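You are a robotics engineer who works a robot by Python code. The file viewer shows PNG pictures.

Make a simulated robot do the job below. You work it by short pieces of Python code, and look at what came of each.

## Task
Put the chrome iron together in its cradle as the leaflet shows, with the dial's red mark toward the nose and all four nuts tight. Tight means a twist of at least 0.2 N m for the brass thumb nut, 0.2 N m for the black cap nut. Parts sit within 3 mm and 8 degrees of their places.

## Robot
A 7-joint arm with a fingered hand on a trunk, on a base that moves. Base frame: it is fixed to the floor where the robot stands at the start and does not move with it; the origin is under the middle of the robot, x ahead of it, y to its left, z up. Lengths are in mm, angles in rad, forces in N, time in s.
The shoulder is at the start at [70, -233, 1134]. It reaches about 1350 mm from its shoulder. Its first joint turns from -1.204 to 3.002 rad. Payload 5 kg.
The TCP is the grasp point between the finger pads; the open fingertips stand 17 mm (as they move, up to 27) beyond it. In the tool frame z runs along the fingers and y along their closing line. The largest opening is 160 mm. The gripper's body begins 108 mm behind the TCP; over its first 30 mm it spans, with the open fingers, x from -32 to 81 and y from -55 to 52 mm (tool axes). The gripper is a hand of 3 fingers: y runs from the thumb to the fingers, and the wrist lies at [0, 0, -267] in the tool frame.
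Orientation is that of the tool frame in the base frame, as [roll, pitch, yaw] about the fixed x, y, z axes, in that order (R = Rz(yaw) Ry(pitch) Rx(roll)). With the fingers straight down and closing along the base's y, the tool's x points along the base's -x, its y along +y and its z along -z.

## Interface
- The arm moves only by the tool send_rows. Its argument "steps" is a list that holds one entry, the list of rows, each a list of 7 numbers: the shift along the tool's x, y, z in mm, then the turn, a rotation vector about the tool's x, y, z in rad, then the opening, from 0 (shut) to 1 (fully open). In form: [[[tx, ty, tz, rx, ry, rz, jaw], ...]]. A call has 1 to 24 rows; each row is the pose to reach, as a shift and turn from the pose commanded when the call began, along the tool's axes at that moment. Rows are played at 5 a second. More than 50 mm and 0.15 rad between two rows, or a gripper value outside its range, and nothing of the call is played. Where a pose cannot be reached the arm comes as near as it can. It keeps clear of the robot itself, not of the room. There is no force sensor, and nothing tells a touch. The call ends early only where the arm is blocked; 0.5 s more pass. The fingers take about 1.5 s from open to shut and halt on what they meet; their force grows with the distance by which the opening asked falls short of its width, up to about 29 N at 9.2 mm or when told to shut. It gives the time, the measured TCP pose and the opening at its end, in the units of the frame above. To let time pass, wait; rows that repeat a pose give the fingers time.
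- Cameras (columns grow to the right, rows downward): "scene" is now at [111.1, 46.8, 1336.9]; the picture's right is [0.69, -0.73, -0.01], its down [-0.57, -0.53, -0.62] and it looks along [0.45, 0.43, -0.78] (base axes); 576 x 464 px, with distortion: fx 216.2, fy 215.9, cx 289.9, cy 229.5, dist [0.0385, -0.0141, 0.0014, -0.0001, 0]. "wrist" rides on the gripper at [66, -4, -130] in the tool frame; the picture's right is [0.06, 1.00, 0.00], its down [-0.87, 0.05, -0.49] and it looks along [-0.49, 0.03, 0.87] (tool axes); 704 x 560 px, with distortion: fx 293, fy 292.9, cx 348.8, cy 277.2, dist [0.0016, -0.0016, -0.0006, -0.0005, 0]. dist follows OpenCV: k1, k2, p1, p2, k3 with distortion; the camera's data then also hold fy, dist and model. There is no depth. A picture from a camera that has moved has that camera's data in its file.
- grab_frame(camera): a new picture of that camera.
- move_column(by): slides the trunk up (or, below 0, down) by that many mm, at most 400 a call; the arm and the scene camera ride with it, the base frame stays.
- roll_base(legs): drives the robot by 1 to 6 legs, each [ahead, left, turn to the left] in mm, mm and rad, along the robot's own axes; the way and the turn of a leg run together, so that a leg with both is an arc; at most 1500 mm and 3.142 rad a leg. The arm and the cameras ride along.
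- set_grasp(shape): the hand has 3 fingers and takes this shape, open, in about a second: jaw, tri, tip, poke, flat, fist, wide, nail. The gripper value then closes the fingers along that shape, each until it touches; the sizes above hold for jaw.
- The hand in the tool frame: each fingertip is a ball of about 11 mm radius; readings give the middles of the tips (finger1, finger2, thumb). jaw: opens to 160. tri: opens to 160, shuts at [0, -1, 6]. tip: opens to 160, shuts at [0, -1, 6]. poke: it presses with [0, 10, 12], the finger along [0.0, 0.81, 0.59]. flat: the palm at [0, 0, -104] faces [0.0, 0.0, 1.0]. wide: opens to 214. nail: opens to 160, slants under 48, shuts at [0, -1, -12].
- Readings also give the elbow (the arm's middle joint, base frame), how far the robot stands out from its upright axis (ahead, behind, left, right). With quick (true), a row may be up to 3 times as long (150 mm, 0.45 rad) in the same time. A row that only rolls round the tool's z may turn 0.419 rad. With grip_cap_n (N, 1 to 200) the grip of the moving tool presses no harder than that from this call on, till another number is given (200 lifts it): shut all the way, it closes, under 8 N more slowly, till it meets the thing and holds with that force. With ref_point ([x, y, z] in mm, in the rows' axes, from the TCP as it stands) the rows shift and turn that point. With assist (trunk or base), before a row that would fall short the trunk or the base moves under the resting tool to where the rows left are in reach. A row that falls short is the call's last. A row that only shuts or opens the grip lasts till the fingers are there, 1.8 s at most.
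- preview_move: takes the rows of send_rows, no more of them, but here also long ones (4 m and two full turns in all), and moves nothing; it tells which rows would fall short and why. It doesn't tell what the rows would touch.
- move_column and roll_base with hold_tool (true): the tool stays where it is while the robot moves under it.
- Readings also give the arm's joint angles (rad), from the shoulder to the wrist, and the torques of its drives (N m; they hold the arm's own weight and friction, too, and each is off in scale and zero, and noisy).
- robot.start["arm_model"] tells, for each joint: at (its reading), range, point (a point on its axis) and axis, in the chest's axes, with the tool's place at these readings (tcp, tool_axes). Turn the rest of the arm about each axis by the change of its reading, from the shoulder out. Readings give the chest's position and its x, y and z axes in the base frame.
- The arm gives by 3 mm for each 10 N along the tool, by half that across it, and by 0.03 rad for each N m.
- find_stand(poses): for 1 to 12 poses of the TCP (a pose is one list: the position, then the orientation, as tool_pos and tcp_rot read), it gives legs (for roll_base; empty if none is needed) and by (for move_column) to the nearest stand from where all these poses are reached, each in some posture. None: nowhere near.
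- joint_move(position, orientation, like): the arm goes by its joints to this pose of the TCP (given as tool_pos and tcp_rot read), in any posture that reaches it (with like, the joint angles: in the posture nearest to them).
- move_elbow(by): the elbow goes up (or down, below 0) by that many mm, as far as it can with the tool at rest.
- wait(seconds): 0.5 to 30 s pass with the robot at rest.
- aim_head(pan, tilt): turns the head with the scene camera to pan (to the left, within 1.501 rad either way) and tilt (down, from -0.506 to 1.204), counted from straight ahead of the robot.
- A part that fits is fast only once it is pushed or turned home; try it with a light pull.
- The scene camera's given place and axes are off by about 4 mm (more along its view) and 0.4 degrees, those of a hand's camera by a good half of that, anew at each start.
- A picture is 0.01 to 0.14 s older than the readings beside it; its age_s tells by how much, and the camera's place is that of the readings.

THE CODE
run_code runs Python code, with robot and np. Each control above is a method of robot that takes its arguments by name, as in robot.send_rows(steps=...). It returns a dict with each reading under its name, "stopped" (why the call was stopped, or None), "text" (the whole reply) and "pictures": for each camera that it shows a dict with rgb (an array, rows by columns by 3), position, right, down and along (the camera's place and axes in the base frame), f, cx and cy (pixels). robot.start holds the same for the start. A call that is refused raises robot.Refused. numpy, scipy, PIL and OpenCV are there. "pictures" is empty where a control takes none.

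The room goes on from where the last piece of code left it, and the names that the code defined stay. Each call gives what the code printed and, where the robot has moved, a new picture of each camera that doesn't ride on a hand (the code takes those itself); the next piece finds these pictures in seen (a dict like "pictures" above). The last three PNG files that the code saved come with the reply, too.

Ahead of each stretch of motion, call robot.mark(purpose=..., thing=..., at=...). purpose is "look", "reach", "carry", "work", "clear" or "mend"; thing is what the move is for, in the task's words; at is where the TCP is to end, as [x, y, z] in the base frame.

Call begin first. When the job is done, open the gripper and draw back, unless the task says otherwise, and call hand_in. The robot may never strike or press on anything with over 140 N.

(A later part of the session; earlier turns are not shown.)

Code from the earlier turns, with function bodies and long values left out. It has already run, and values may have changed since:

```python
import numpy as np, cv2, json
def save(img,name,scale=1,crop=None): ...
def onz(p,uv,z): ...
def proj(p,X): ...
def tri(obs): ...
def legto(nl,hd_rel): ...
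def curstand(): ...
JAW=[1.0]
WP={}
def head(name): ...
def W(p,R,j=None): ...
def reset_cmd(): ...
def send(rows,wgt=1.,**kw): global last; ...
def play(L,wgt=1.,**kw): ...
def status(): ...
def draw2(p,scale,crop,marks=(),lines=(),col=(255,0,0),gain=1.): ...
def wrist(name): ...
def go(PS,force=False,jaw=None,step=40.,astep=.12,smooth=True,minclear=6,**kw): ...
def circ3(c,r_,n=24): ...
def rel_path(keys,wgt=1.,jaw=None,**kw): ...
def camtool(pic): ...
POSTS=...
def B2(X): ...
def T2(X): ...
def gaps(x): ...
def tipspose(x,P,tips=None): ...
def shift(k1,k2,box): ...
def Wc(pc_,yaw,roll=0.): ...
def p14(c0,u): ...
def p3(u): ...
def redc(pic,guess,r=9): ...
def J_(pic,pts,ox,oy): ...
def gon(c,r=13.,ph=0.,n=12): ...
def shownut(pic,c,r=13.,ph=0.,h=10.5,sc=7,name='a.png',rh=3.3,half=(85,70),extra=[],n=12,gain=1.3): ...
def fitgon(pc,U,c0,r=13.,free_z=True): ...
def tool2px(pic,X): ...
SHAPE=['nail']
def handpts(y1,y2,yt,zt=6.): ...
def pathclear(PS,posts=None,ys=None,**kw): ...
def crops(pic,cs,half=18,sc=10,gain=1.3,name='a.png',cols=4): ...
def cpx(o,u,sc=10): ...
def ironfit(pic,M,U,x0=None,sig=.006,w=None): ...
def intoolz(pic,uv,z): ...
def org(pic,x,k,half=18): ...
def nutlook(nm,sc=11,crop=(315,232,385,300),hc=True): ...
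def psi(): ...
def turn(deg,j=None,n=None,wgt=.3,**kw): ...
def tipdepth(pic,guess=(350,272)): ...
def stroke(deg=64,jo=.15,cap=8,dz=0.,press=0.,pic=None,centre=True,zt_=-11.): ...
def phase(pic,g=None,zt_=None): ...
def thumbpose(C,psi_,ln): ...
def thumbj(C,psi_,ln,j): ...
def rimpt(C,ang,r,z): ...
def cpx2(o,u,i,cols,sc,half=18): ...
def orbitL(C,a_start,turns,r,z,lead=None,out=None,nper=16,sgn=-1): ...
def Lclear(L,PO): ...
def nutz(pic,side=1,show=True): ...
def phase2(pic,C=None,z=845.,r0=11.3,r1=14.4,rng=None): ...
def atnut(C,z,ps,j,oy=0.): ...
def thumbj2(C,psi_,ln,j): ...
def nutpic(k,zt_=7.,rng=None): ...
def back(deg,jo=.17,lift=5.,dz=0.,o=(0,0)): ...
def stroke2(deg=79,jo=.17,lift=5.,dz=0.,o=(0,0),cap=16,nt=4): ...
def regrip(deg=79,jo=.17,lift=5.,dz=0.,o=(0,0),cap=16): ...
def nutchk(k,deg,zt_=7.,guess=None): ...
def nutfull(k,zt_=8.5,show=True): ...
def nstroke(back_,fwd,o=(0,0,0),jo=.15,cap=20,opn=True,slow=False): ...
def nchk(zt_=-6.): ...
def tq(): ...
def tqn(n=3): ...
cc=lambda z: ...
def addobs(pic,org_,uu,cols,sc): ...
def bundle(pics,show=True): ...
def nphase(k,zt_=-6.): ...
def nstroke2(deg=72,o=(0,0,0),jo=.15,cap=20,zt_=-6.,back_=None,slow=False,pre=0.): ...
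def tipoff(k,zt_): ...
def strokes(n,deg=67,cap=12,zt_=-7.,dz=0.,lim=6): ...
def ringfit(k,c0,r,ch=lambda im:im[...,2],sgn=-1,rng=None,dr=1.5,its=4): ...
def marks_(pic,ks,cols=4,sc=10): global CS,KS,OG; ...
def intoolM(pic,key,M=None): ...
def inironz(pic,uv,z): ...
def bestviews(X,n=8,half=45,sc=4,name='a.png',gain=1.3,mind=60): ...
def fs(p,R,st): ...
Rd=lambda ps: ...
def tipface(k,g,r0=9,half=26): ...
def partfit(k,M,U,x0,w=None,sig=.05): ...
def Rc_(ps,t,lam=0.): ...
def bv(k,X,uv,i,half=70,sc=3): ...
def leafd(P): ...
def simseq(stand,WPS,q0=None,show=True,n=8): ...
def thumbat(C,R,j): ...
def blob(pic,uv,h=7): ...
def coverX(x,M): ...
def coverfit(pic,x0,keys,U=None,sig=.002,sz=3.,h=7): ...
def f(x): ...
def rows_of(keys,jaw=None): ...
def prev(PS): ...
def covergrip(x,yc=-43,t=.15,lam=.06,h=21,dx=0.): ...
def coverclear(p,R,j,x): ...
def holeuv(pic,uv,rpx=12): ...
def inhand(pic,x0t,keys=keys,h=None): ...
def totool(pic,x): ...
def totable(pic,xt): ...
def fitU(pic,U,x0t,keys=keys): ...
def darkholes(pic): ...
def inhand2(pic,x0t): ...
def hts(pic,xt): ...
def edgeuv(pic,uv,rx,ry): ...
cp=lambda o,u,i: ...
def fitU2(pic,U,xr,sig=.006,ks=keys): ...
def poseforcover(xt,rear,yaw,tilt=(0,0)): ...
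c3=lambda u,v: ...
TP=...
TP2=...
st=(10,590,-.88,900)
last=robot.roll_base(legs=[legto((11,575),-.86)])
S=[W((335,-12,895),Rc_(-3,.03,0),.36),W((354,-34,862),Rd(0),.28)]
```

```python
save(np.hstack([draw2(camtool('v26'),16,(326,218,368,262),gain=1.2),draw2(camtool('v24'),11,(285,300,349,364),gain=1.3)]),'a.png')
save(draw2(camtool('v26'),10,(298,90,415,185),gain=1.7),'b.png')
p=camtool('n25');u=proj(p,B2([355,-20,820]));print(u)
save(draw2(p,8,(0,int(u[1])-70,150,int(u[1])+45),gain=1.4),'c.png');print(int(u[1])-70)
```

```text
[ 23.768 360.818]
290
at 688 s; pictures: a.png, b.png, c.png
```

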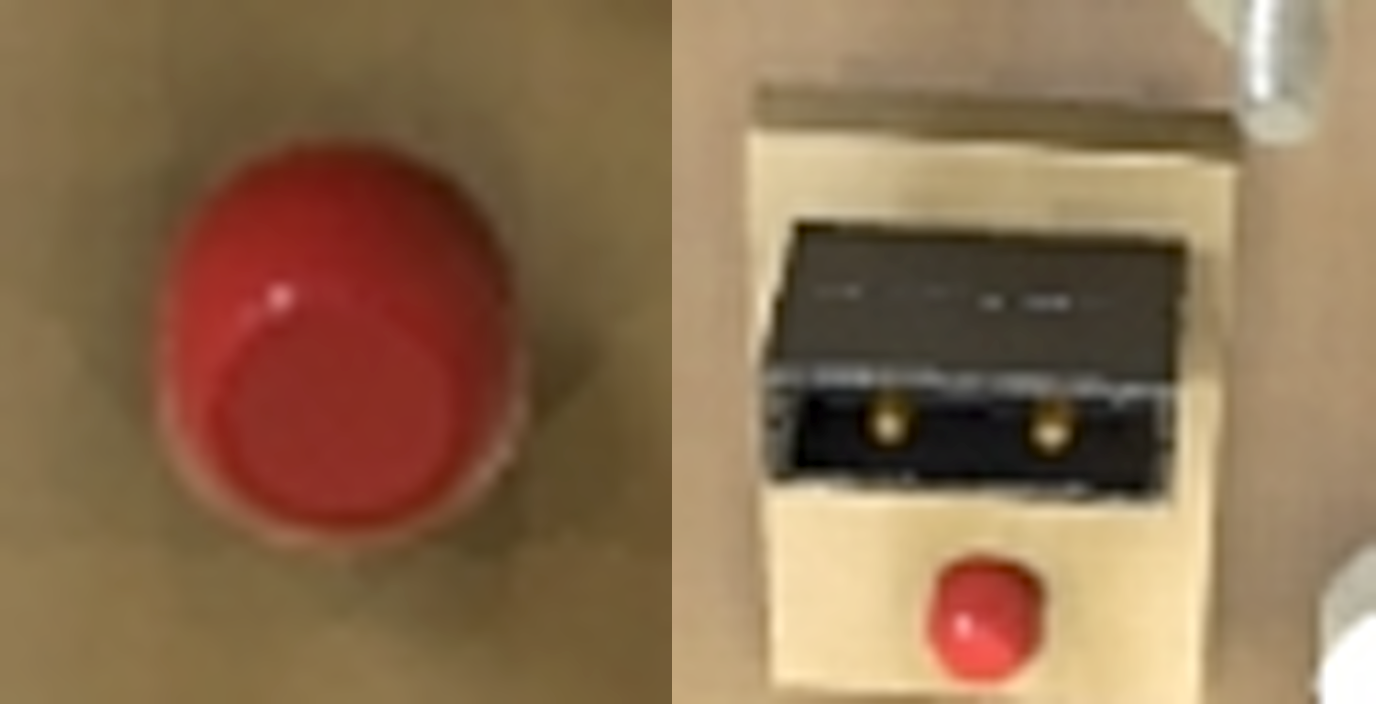

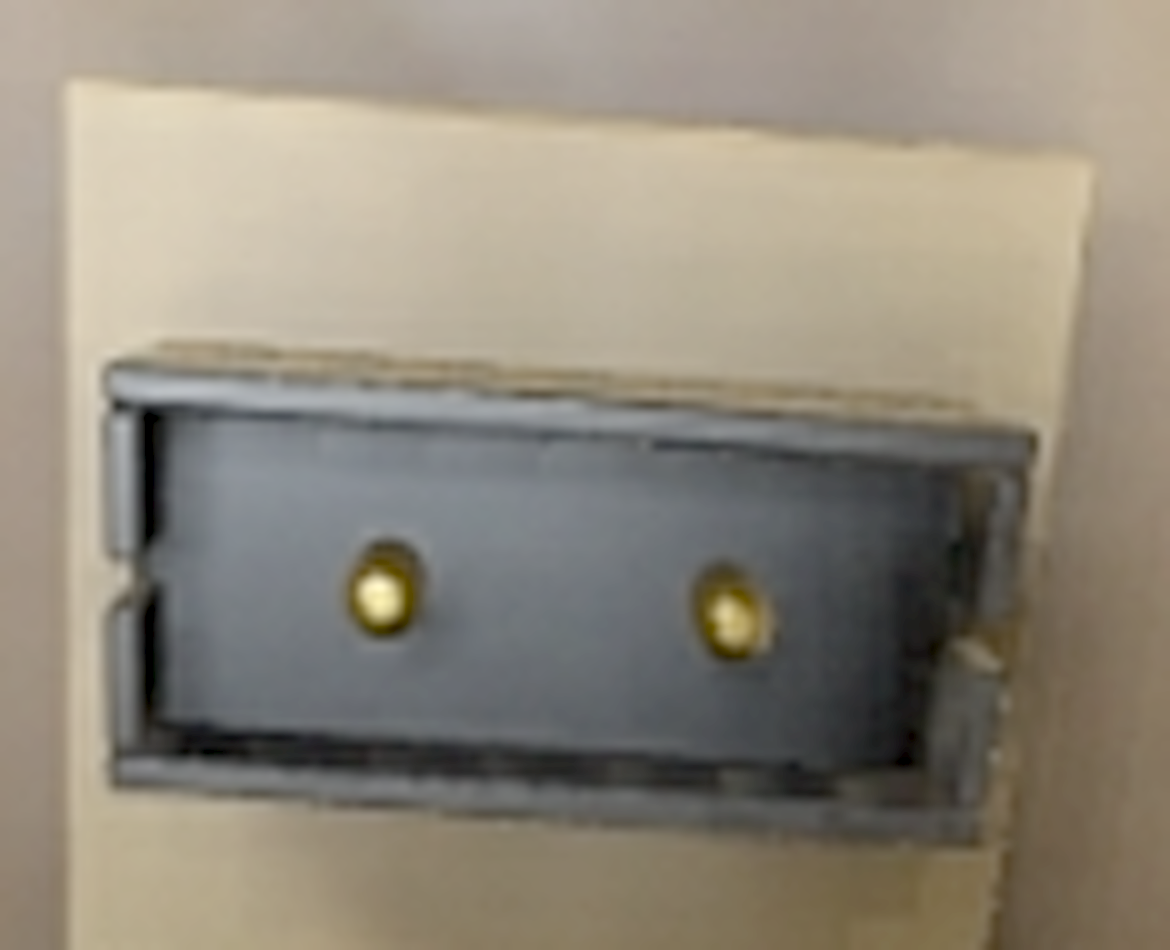

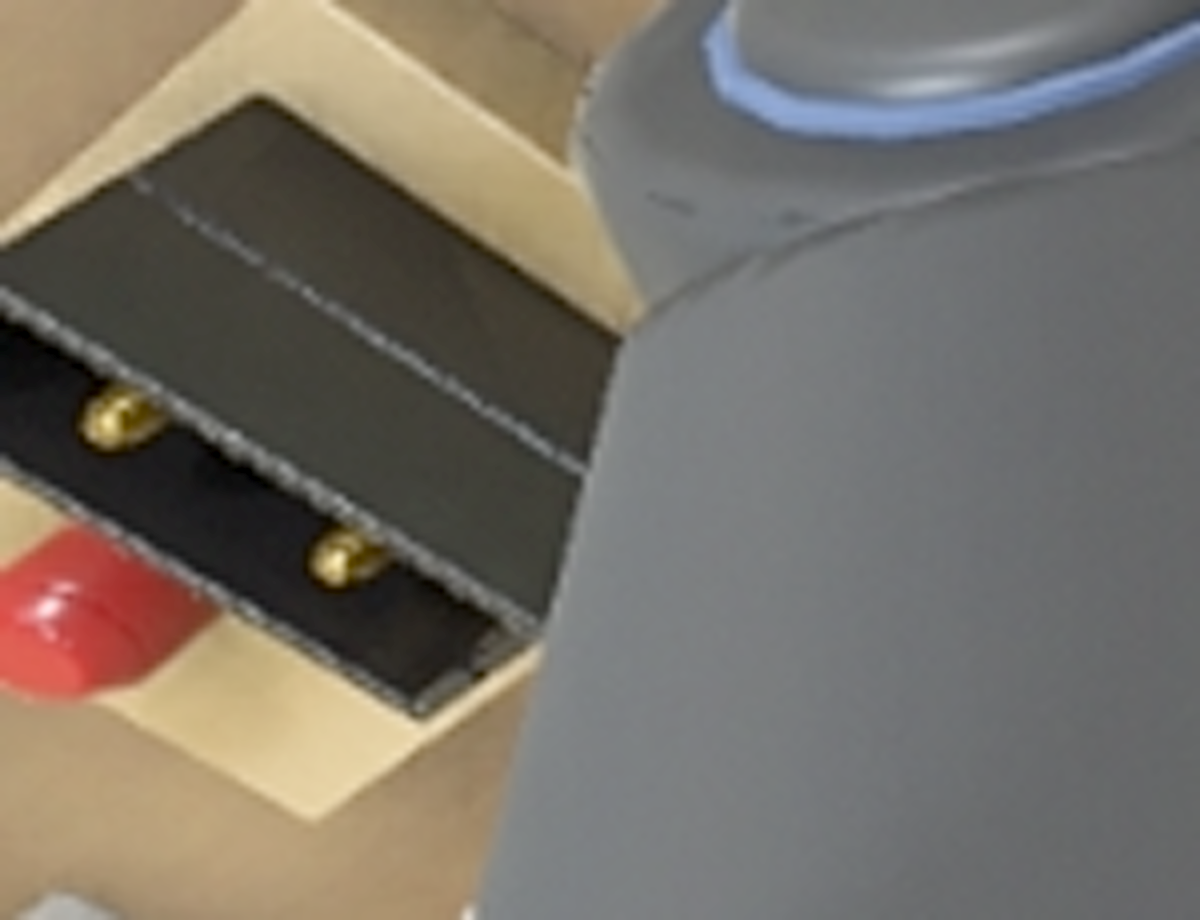

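```python
A=lambda u,v:np.array([298+(u+.5)/10-.5,90+(v+.5)/10-.5]);B_=lambda u,v:np.array([285+(u-672+.5)/11-.5,300+(v+.5)/11-.5]);Cc=lambda u,v:np.array([326+(u+.5)/16-.5,218+(v+.5)/16-.5])
p26,p24=camtool('v26'),camtool('v24')
for nm,a_,b_ in [('hold rn',A(67,80),B_(750,128)),('hold rf',A(1095,158),B_(1241,161)),('hold fn',(150+405/2.6,685/2.6),B_(773,688)),('top rn',A(104,365),B_(762,368)),('top rf',A(1038,428),B_(1178,387)),('top fn',A(110,786),B_(772,481)),('top ff',A(980,847),B_(1165,499)),('pin n',A(380,601),B_(888,425)),('pin f',A(730,620),B_(1052,432)),('bot rn',A(158,342),B_(795,222)),('bot rf',A(975,402),B_(1190,240)),('lamp top',Cc(340,412),B_(990,645))]:
    X,r=tri([(p26,np.array(a_)),(p24,b_)]);print(nm,T2(X).round(1),r)
print('holder foot',T2(onz(p24,B_(757,88),801.)),T2(onz(p24,B_(1238,118),801.)))
for z in (808,810,812): print(z,'lamp rear rim',T2(onz(p26,Cc(340,137),z)).round(1),T2(onz(p24,B_(985,555),z)).round(1))
for z in (822,824,826): print(z,'top',T2(onz(p26,Cc(340,412),z)).round(1),'r top',np.linalg.norm(onz(p26,Cc(458,412),z)-onz(p26,Cc(222,412),z))/2,'r body',np.linalg.norm(onz(p26,Cc(525,370),z-5)-onz(p26,Cc(158,370),z-5))/2,'front',T2(onz(p26,Cc(340,548),z-4)).round(1))
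```

```text
hold rn [325.6  34.9 808.1] [array([0.5, 0.1]), array([-0.2, -0. ])]
hold rf [381.2  35.  808.8] [array([0.7, 0.2]), array([-0.3, -0.1])]
hold fn [325.4 -64.7 809.3] [array([-0.4, -0. ]), array([0.2, 0. ])]
top rn [330.5  22.7 832.9] [array([0.3, 0. ]), array([-0.1, -0. ])]
top rf [376.1  23.  832.7] [array([0.2, 0.1]), array([-0.1, -0. ])]
top fn [330.7   3.2 832.1] [array([0.4, 0. ]), array([-0.2, -0. ])]
top ff [375.8   3.3 831.9] [array([-0.7, -0.2]), array([0.3, 0.1])]
pin n [344.1  12.9 831.5] [array([-0.1, -0. ]), array([0., 0.])]
pin f [362.1  13.2 831.4] [array([0.4, 0.1]), array([-0.2, -0. ])]
bot rn [330.7  22.8 810.6] [array([0.3, 0.1]), array([-0.2, -0. ])]
bot rf [376.1  22.9 809.9] [array([0.4, 0.1]), array([-0.2, -0. ])]
lamp top [353.7 -44.5 816.2] [array([0.6, 0.1]), array([-0.3, -0.1])]
holder foot [325.531  34.52  801.   ] [381.021  34.167 801.   ]
808 lamp rear rim [352.7 -35.7 808. ] [352.6 -37.3 808. ]
810 lamp rear rim [352.7 -35.  810. ] [352.8 -34.8 810. ]
812 lamp rear rim [352.6 -34.3 812. ] [353.  -32.4 812. ]
822 top [353.2 -41.9 822. ] r top 4.640822987847821 r body 7.39268117075765 front [353.7 -49.7 818. ]
824 top [353.2 -41.1 824. ] r top 4.586401596090857 r body 7.3084587712697795 front [353.6 -48.7 820. ]
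826 top [353.1 -40.2 826. ] r top 4.531980204333937 r body 7.2242363717819105 front [353.6 -47.8 822. ]
at 688 s; pictures: none, as the robot has not moved
```

```python
for k in ['n5','n10','n20','n25','n30','o3','o8','s10','s30a','s30b','s53','s57','b3','b5','b7','b10','c2','c3','c4','c9','c11']:
    print(k,WP[k]['tips'].tolist(),T2(WP[k]['tp']).round(0))
ims=[draw2(WP[k],4,(270,190,430,320),gain=1.5) for k in ('n25','s30b','s57','b3','b5','b10','c2','c3')]
for im,k in zip(ims,('n25','s30b','s57','b3','b5','b10','c2','c3')): cv2.putText(im,k,(5,25),0,.9,(255,255,0),2)
save(np.vstack([np.hstack(ims[:2]),np.hstack(ims[2:4]),np.hstack(ims[4:6])]),'a.png')
save(np.hstack([draw2(WP['h48'],14,(470,290,520,335),gain=2),draw2(WP['h49'],14,(470,295,520,340),gain=2)]),'b.png')
```

```text
n5 [[14.5, 5.2, 5.6], [-15.4, 7.7, 6.2], [0.0, -8.7, 2.5]] [431. 378. 831.]
n10 [[14.3, 17.4, -11.2], [-15.4, 14.9, -11.9], [0.3, -21.0, -13.7]] [434. 381. 801.]
n20 [[15.0, 21.7, -12.6], [-14.3, 23.4, -12.2], [0.4, -24.4, -13.4]] [408. 221. 837.]
n25 [[15.5, 21.8, -11.9], [-15.2, 22.7, -12.7], [0.4, -24.4, -14.0]] [411. 219. 838.]
n30 [[15.4, 15.8, -12.7], [-14.8, 16.3, -12.1], [0.5, -19.3, -14.2]] [409. 222. 838.]
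o3 [[15.6, 90.0, 5.3], [-15.4, 89.9, 6.6], [0.4, -93.5, 4.2]] [473. 193. 868.]
o8 [[15.1, 27.2, 5.8], [-14.5, 26.6, 5.8], [-0.1, -28.0, 4.9]] [409. 223. 854.]
s10 [[15.6, 13.8, 6.9], [-15.3, 13.6, 7.1], [0.7, -19.0, 6.0]] [412. 220. 853.]
s30a [[15.2, 16.5, -11.9], [-15.2, 17.8, -11.5], [-0.3, -21.2, -14.0]] [356. 221. 839.]
s30b [[15.2, 16.5, -11.9], [-14.7, 16.6, -11.5], [0.4, -20.8, -13.9]] [356. 223. 840.]
s53 [[15.3, 14.4, -11.7], [-14.8, 15.4, -11.3], [-0.3, -19.2, -13.9]] [355. 222. 838.]
s57 [[14.9, 23.1, -11.8], [-15.2, 22.9, -11.8], [-0.2, -24.7, -13.4]] [357. 225. 840.]
b3 [[14.2, 9.4, -11.7], [-15.2, 8.1, -12.0], [0.4, -11.2, -14.0]] [372. 556. 800.]
b5 [[14.7, 7.0, -11.7], [-15.2, 4.6, -11.9], [0.0, -8.9, -14.2]] [400. 273. 858.]
b7 [[15.3, 18.1, -11.5], [-15.5, 17.5, -10.6], [0.7, -19.4, -13.5]] [402. 275. 861.]
b10 [[14.6, 8.4, -11.9], [-14.8, 9.5, -12.0], [-0.4, -10.6, -13.3]] [366. 276. 855.]
c2 [[15.3, 28.3, -11.1], [-14.7, 28.3, -11.7], [0.4, -30.6, -13.3]] [ 384. -137.  816.]
c3 [[14.5, 19.7, -12.1], [-14.1, 19.7, -12.3], [0.4, -22.6, -13.1]] [ 386. -138.  801.]
c4 [[14.5, 19.7, -12.1], [-15.3, 19.2, -12.2], [0.4, -22.6, -13.1]] [386. 182. 851.]
c9 [[14.9, 32.8, 6.6], [-14.8, 30.5, 6.8], [0.0, -34.6, 5.0]] [ 376. -186.  819.]
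c11 [[14.9, 32.8, 6.6], [-15.0, 31.8, 6.4], [0.0, -34.6, 5.0]] [382. 283. 876.]
at 688 s; pictures: a.png, b.png
```

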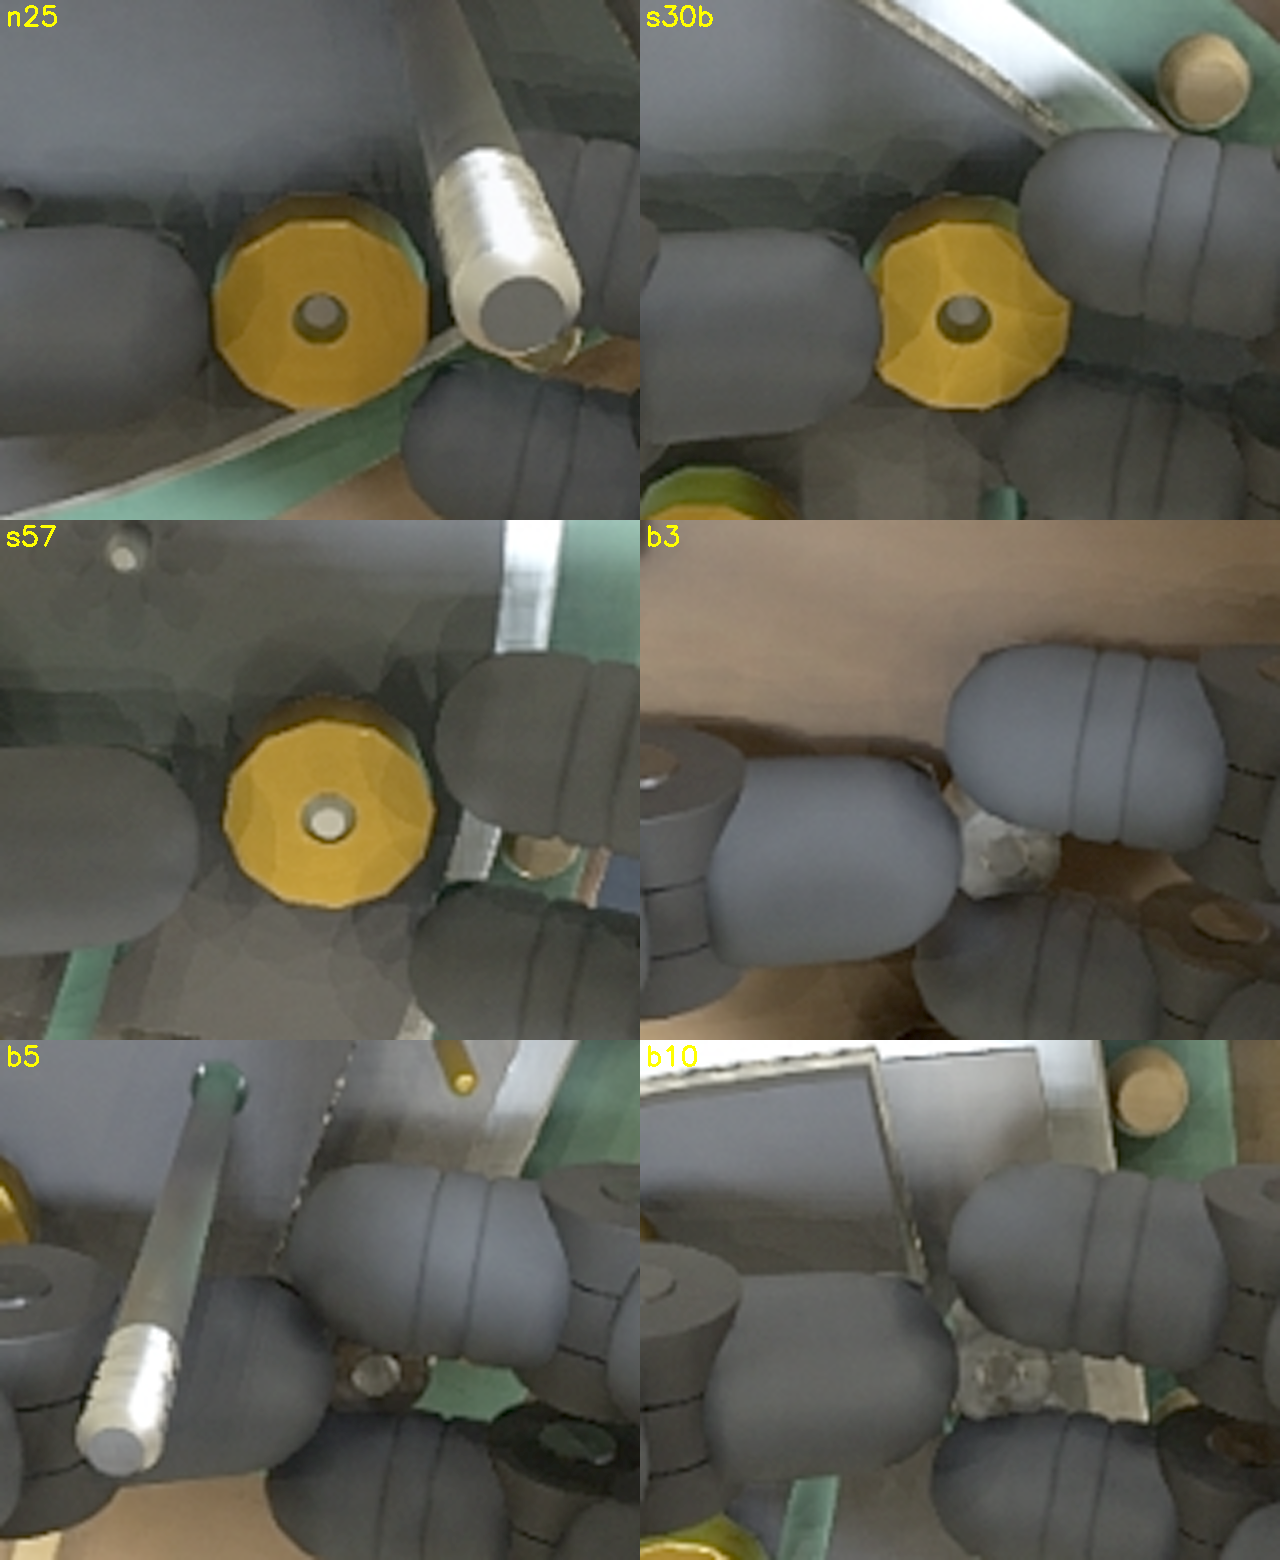

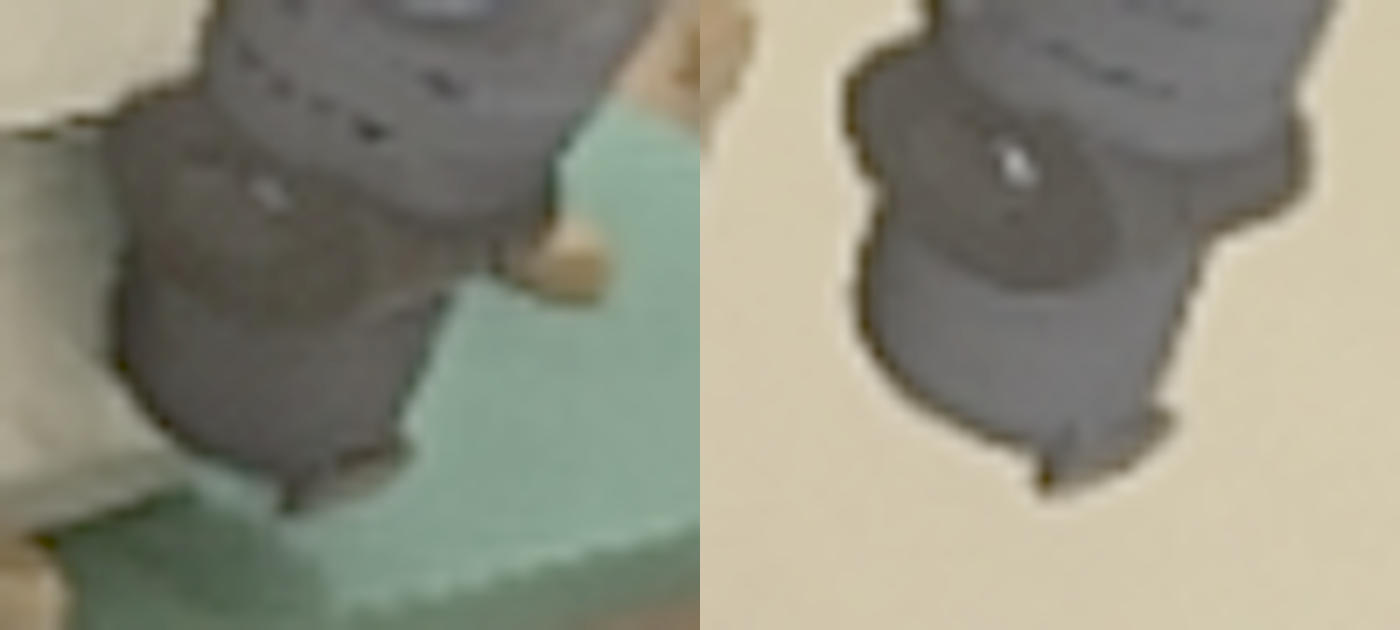

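```python
def lampl(c,r=7.5,h1=8.,r2=4.6,h2=11.): return [B2(circ3(np.array(c)+[0,0,h],rr)) for h,rr in((0,r),(h1,r),(h2,r2))]
ims=[]
for k in ('v26','v24','c4','c1','n25','c3'):
    p=camtool(k);c=np.array([353.,-42.7,809.3]);u=proj(p,B2(c+[0,0,5]));print(k,u.round(0),np.linalg.norm(B2(c)-p['position']).round(0))
    if 0<u[0]<704 and 0<u[1]<560:
        u=np.round(np.maximum(u,22)).astype(int);cr=(u[0]-22,u[1]-22,u[0]+22,u[1]+22);ims.append(np.vstack([draw2(p,8,cr,lines=lampl(c),col=(0,255,255),gain=1.2),draw2(p,8,cr,gain=1.2)]))
save(np.hstack(ims),'a.png')
```

```text
v26 [346. 240.] 198.0
v24 [313. 356.] 428.0
c4 [302. 446.] 340.0
c1 [295.  49.] 225.0
n25 [ 13. 366.] 340.0
c3 [268. -14.] 130.0
at 688 s; pictures: a.png
```

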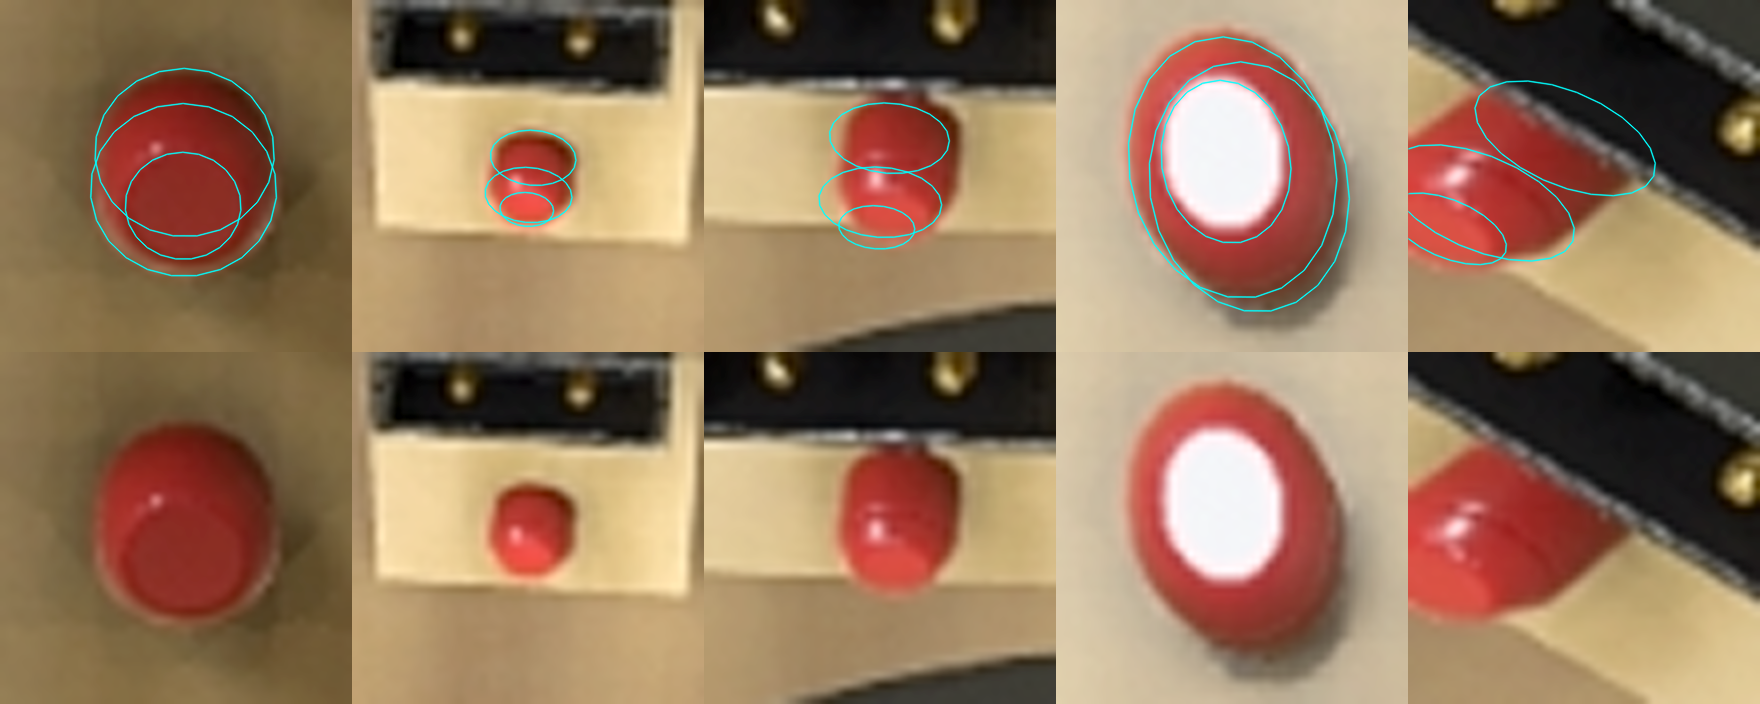

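```python
robot.mark(purpose='reach',thing='red lamp',at=B2([351,-42.8,809.3]).tolist())
last=robot.set_grasp(shape='nail');JAW[0]=1.;SHAPE[0]='nail'
Rl=Rd(5);cl=np.array([353.,-42.7,809.3]);pl=cl-Rl@[0,1.5,0]
L=[W(pl+[1,4,50],Rl,j) for j in(.8,.6,.4,.25)]+[W(pl+[1,3,44],Rl,.13),W(pl+[.5,1.5,32],Rl,.115),W(pl+[0,.5,19],Rl,.115),W(pl+[0,0,8],Rl,.115),W(pl+[0,0,3.5],Rl,.115)]
play(L);status();wrist('v27');print(last['fingertips'])
save(draw2(camtool('v27'),5,(260,150,520,330),lines=lampl(cl),col=(0,255,255),gain=1.2),'a.png')
```

```text
t 694.3 tcp [351.8 -42.5 812.9] z [ 0.     0.002 -1.   ] y [0.997 0.083 0.001] meas-cmd [ 0.2  0.1 -0.3] [-0.6  0.2 -2.1] open 17.9 
   q [2.435, 0.515, -2.192, 1.951, -1.175, 0.623, 1.962] tq [43.45, -6.51, 15.97, -9.38, -0.06, 0.12, -0.07] clear 85 
[[15.2, 18.6, -12.1], [-15.1, 19.3, -11.7], [-0.3, -21.4, -14.3]]
at 694 s; pictures: scene, a.png
```

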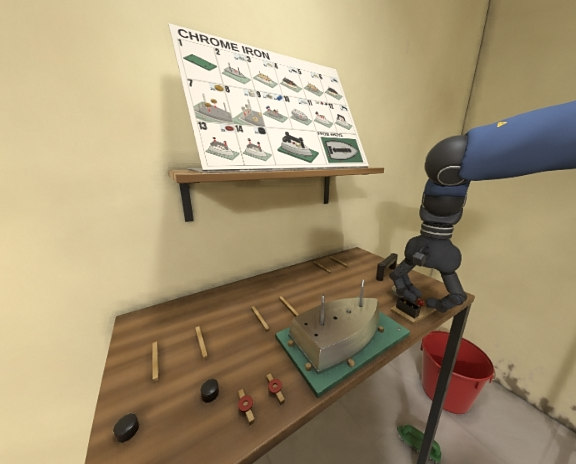

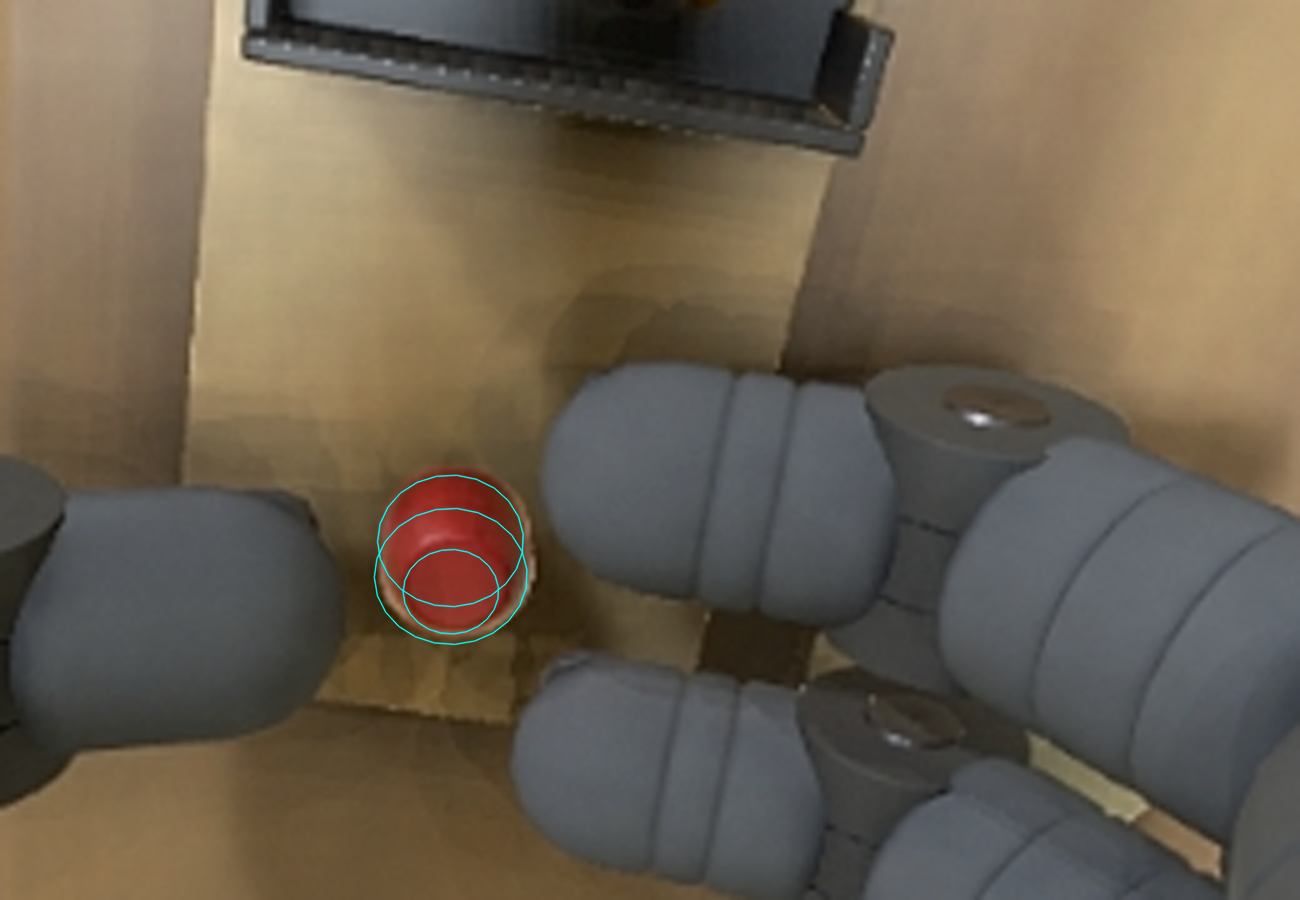

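```python
pc=camtool('v27');c5=lambda u,v:np.array([260+(u+.5)/5-.5,150+(v+.5)/5-.5])
for z in (830,832,834): print(z,T2(onz(pc,c5(244,57),z)).round(1),T2(onz(pc,c5(859,155),z)).round(1))
rel_path([((-1.2,.2,-2),),((-1.4,.2,-4.3),)])
send([[0,0,0,0,0,0,0.]]*4,grip_cap_n=2.5,wgt=.2);print(last['fingertips']);status()
wrist('v28')
save(draw2(camtool('v28'),9,(290,210,420,320),lines=lampl(cl+[.5,.5,0]),col=(0,255,255),gain=1.2),'a.png')
```

```text
830 [330.5   4.1 830. ] [377.3   4.1 830. ]
832 [330.7   4.5 832. ] [376.7   4.4 832. ]
834 [330.9   4.8 834. ] [376.1   4.7 834. ]
t 695.1 tcp [349.4 -42.8 809.6] z [ 0.     0.002 -1.   ] y [0.997 0.083 0.001] meas-cmd [-0.6 -0.3  0.5] [-0.2 -0.  -1.3] open 17.5 
   q [2.431, 0.518, -2.192, 1.957, -1.173, 0.618, 1.963] tq [43.2, -6.26, 15.36, -8.63, -0.16, -0.06, -0.11] clear 82 
[[14.8, 9.4, -11.7], [-14.5, 8.5, -12.3], [0.1, -13.8, -13.7]]
t 696.9 tcp [350.  -42.3 809.5] z [ 0.     0.002 -1.   ] y [0.997 0.083 0.001] meas-cmd [-0.1  0.2  0.3] [-0.2 -0.  -1.3] open 0.6 
   q [2.431, 0.518, -2.192, 1.958, -1.173, 0.618, 1.965] tq [41.41, -7.58, 14.97, -8.17, 0.1, 0.01, -0.05] clear 81
at 697 s; pictures: scene, a.png
```

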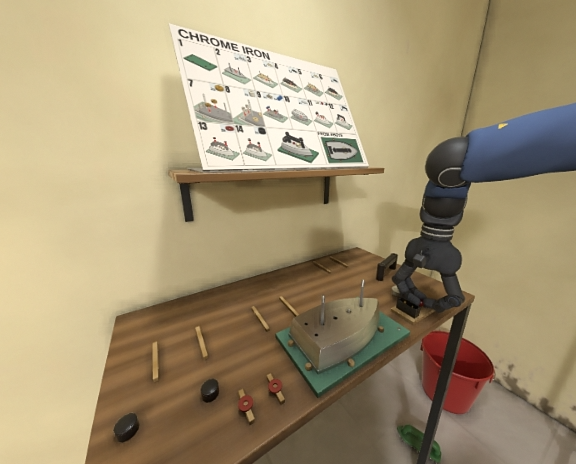

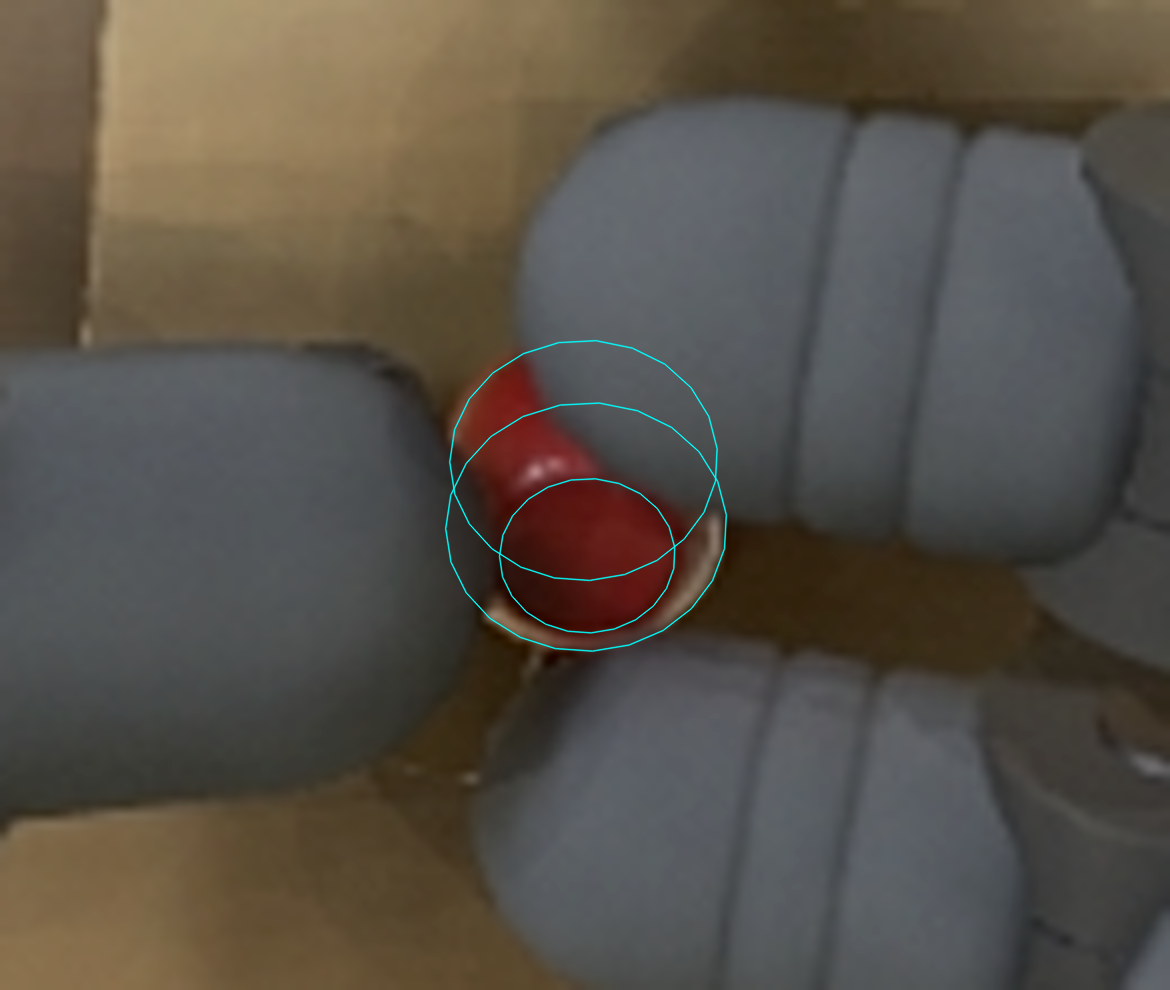

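```python
robot.mark(purpose='carry',thing='red lamp',at=B2([380,221,859]).tolist())
rel_path([((0,0,2),),((0,0,8),),((0,0,16),),((0,0,24),)])
wrist('v29');head('h50');print(last['fingertips'])
save(np.hstack([draw2(camtool(k),8,(310,225,400,310),gain=1.3) for k in('v28','v29')]),'a.png');save(draw2(WP['h50'],14,(392,270,462,322),gain=1.5),'b.png')
```

```text
t 698.1 tcp [349.8 -42.4 831.9] z [ 0.003  0.    -1.   ] y [0.997 0.083 0.003] meas-cmd [-0.1  0.1 -1. ] [-1.8 -1.9 -1. ] open 0.0 
   q [2.454, 0.517, -2.18, 1.937, -1.199, 0.651, 1.943] tq [42.11, -7.2, 15.11, -10.19, -0.16, 0.01, -0.19] clear 104 
[[14.9, 7.2, -11.5], [-14.9, 8.2, -12.6], [-0.3, -12.1, -13.7]]
at 698 s; pictures: scene, a.png, b.png
```

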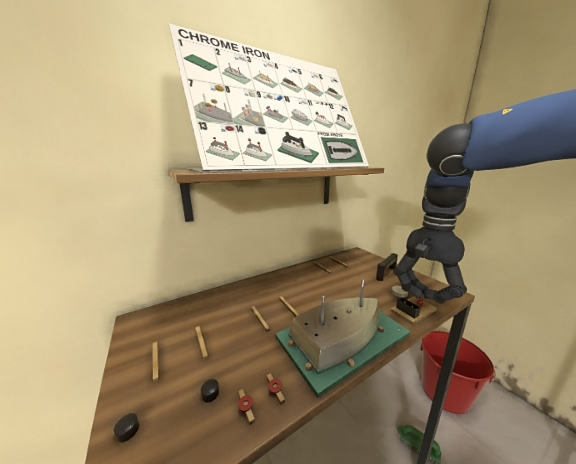

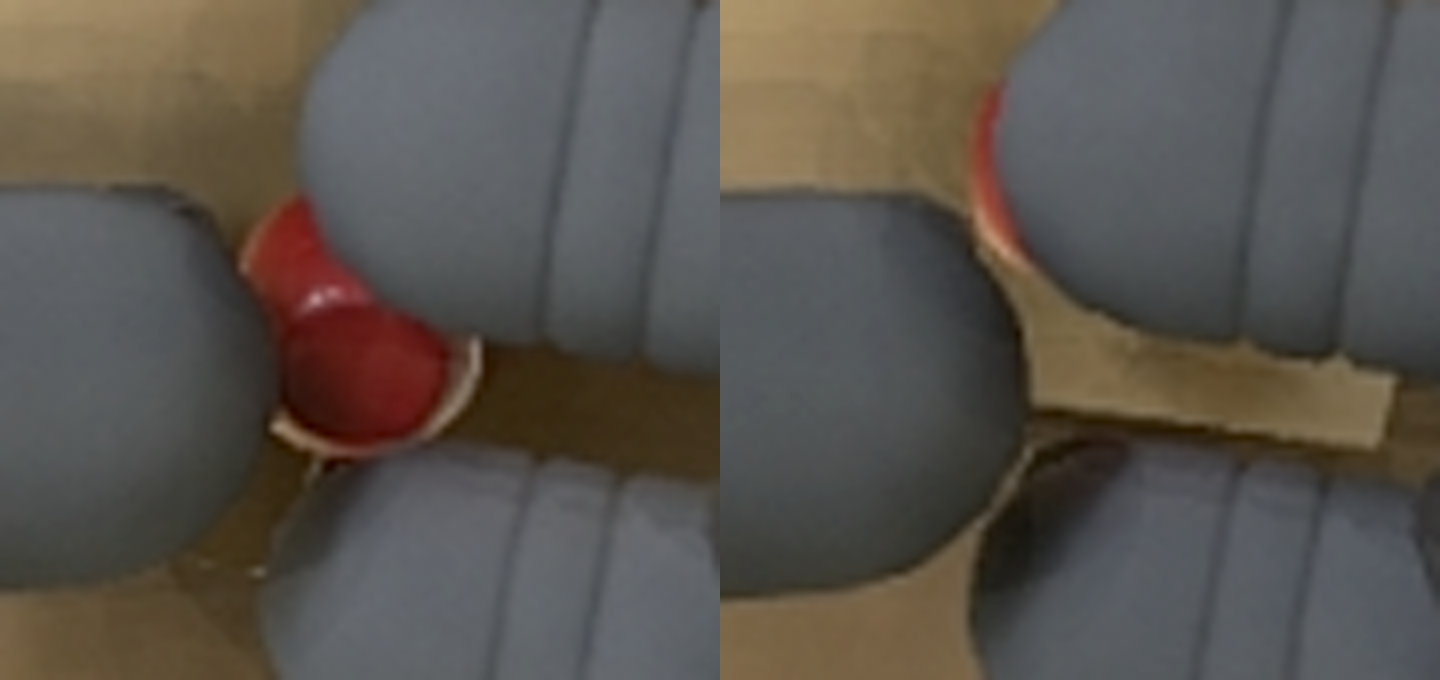

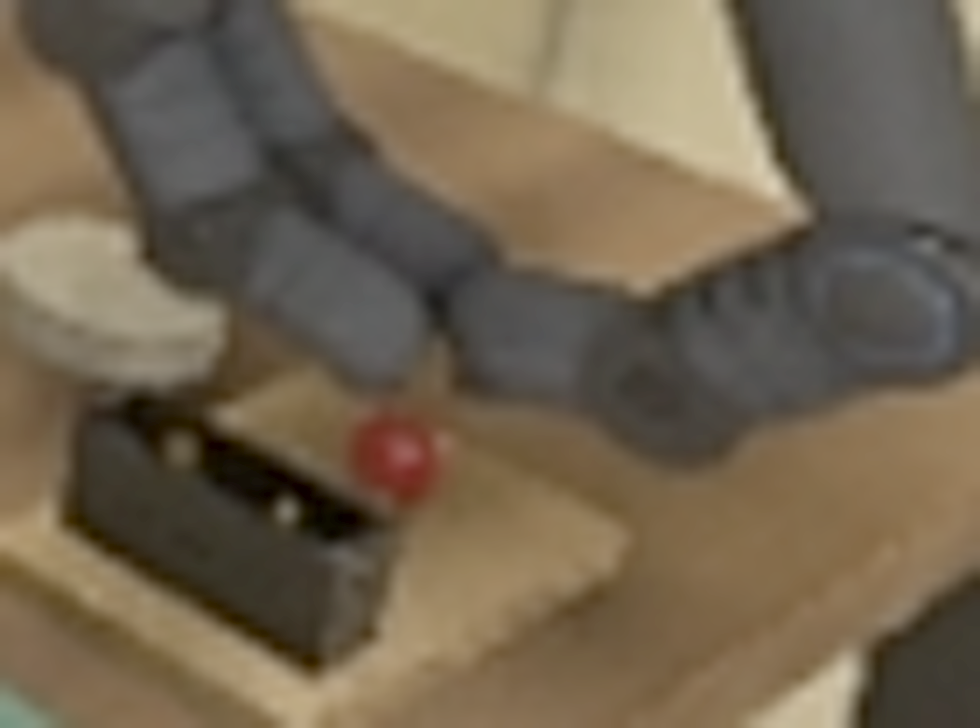

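```python
for k,uvs in (('v28',[(290+410/9,210+395/9),(290+595/9,210+130/9)]),('v27',[(260+316/5,150+520/5),(260+585/5,150+380/5),(260+545/5,150+680/5),(260+575/5,150+655/5)])):
    print(k,WP[k]['tips'].tolist(),[intoolz(k,np.array(u)-.45,-1).round(1).tolist() for u in uvs])
save(draw2(camtool('v27'),12,(300,215,400,315),gain=1.8),'a.png')
ks=[k for k,p in WP.items() if 'tp' not in p];print(ks)
save(draw2(camtool('v29'),12,(300,215,400,315),gain=1.8),'b.png')
print(intoolz('v28',(290+590/9-.45,210+555/9-.45),-11))
```

```text
v28 [[14.8, 9.4, -11.7], [-14.5, 8.5, -12.3], [0.1, -13.8, -13.7]] [[3.9, -6.3, -1.0], [19.7, 2.6, -1.0]]
v27 [[15.2, 18.6, -12.1], [-15.1, 19.3, -11.7], [-0.3, -21.4, -14.3]] [[3.5, -12.4, -1.0], [19.6, 12.5, -1.0], [-13.4, 12.0, -1.0], [-10.2, 14.8, -1.0]]
['h2', 'h', 'h3', 'h4', 'h5', 'h6', 'h7', 'h20', 'h8', 'h9', 'h10', 'h11', 'h12', 'h32', 'h33', 'h34', 'h40', 'h41', 'h42', 'h43', 'h44', 'h45', 'k0', 'h46', 'h47', 'h48', 'h49', 'h50']
[  0.044   3.694 -11.   ]
at 698 s; pictures: a.png, b.png
```

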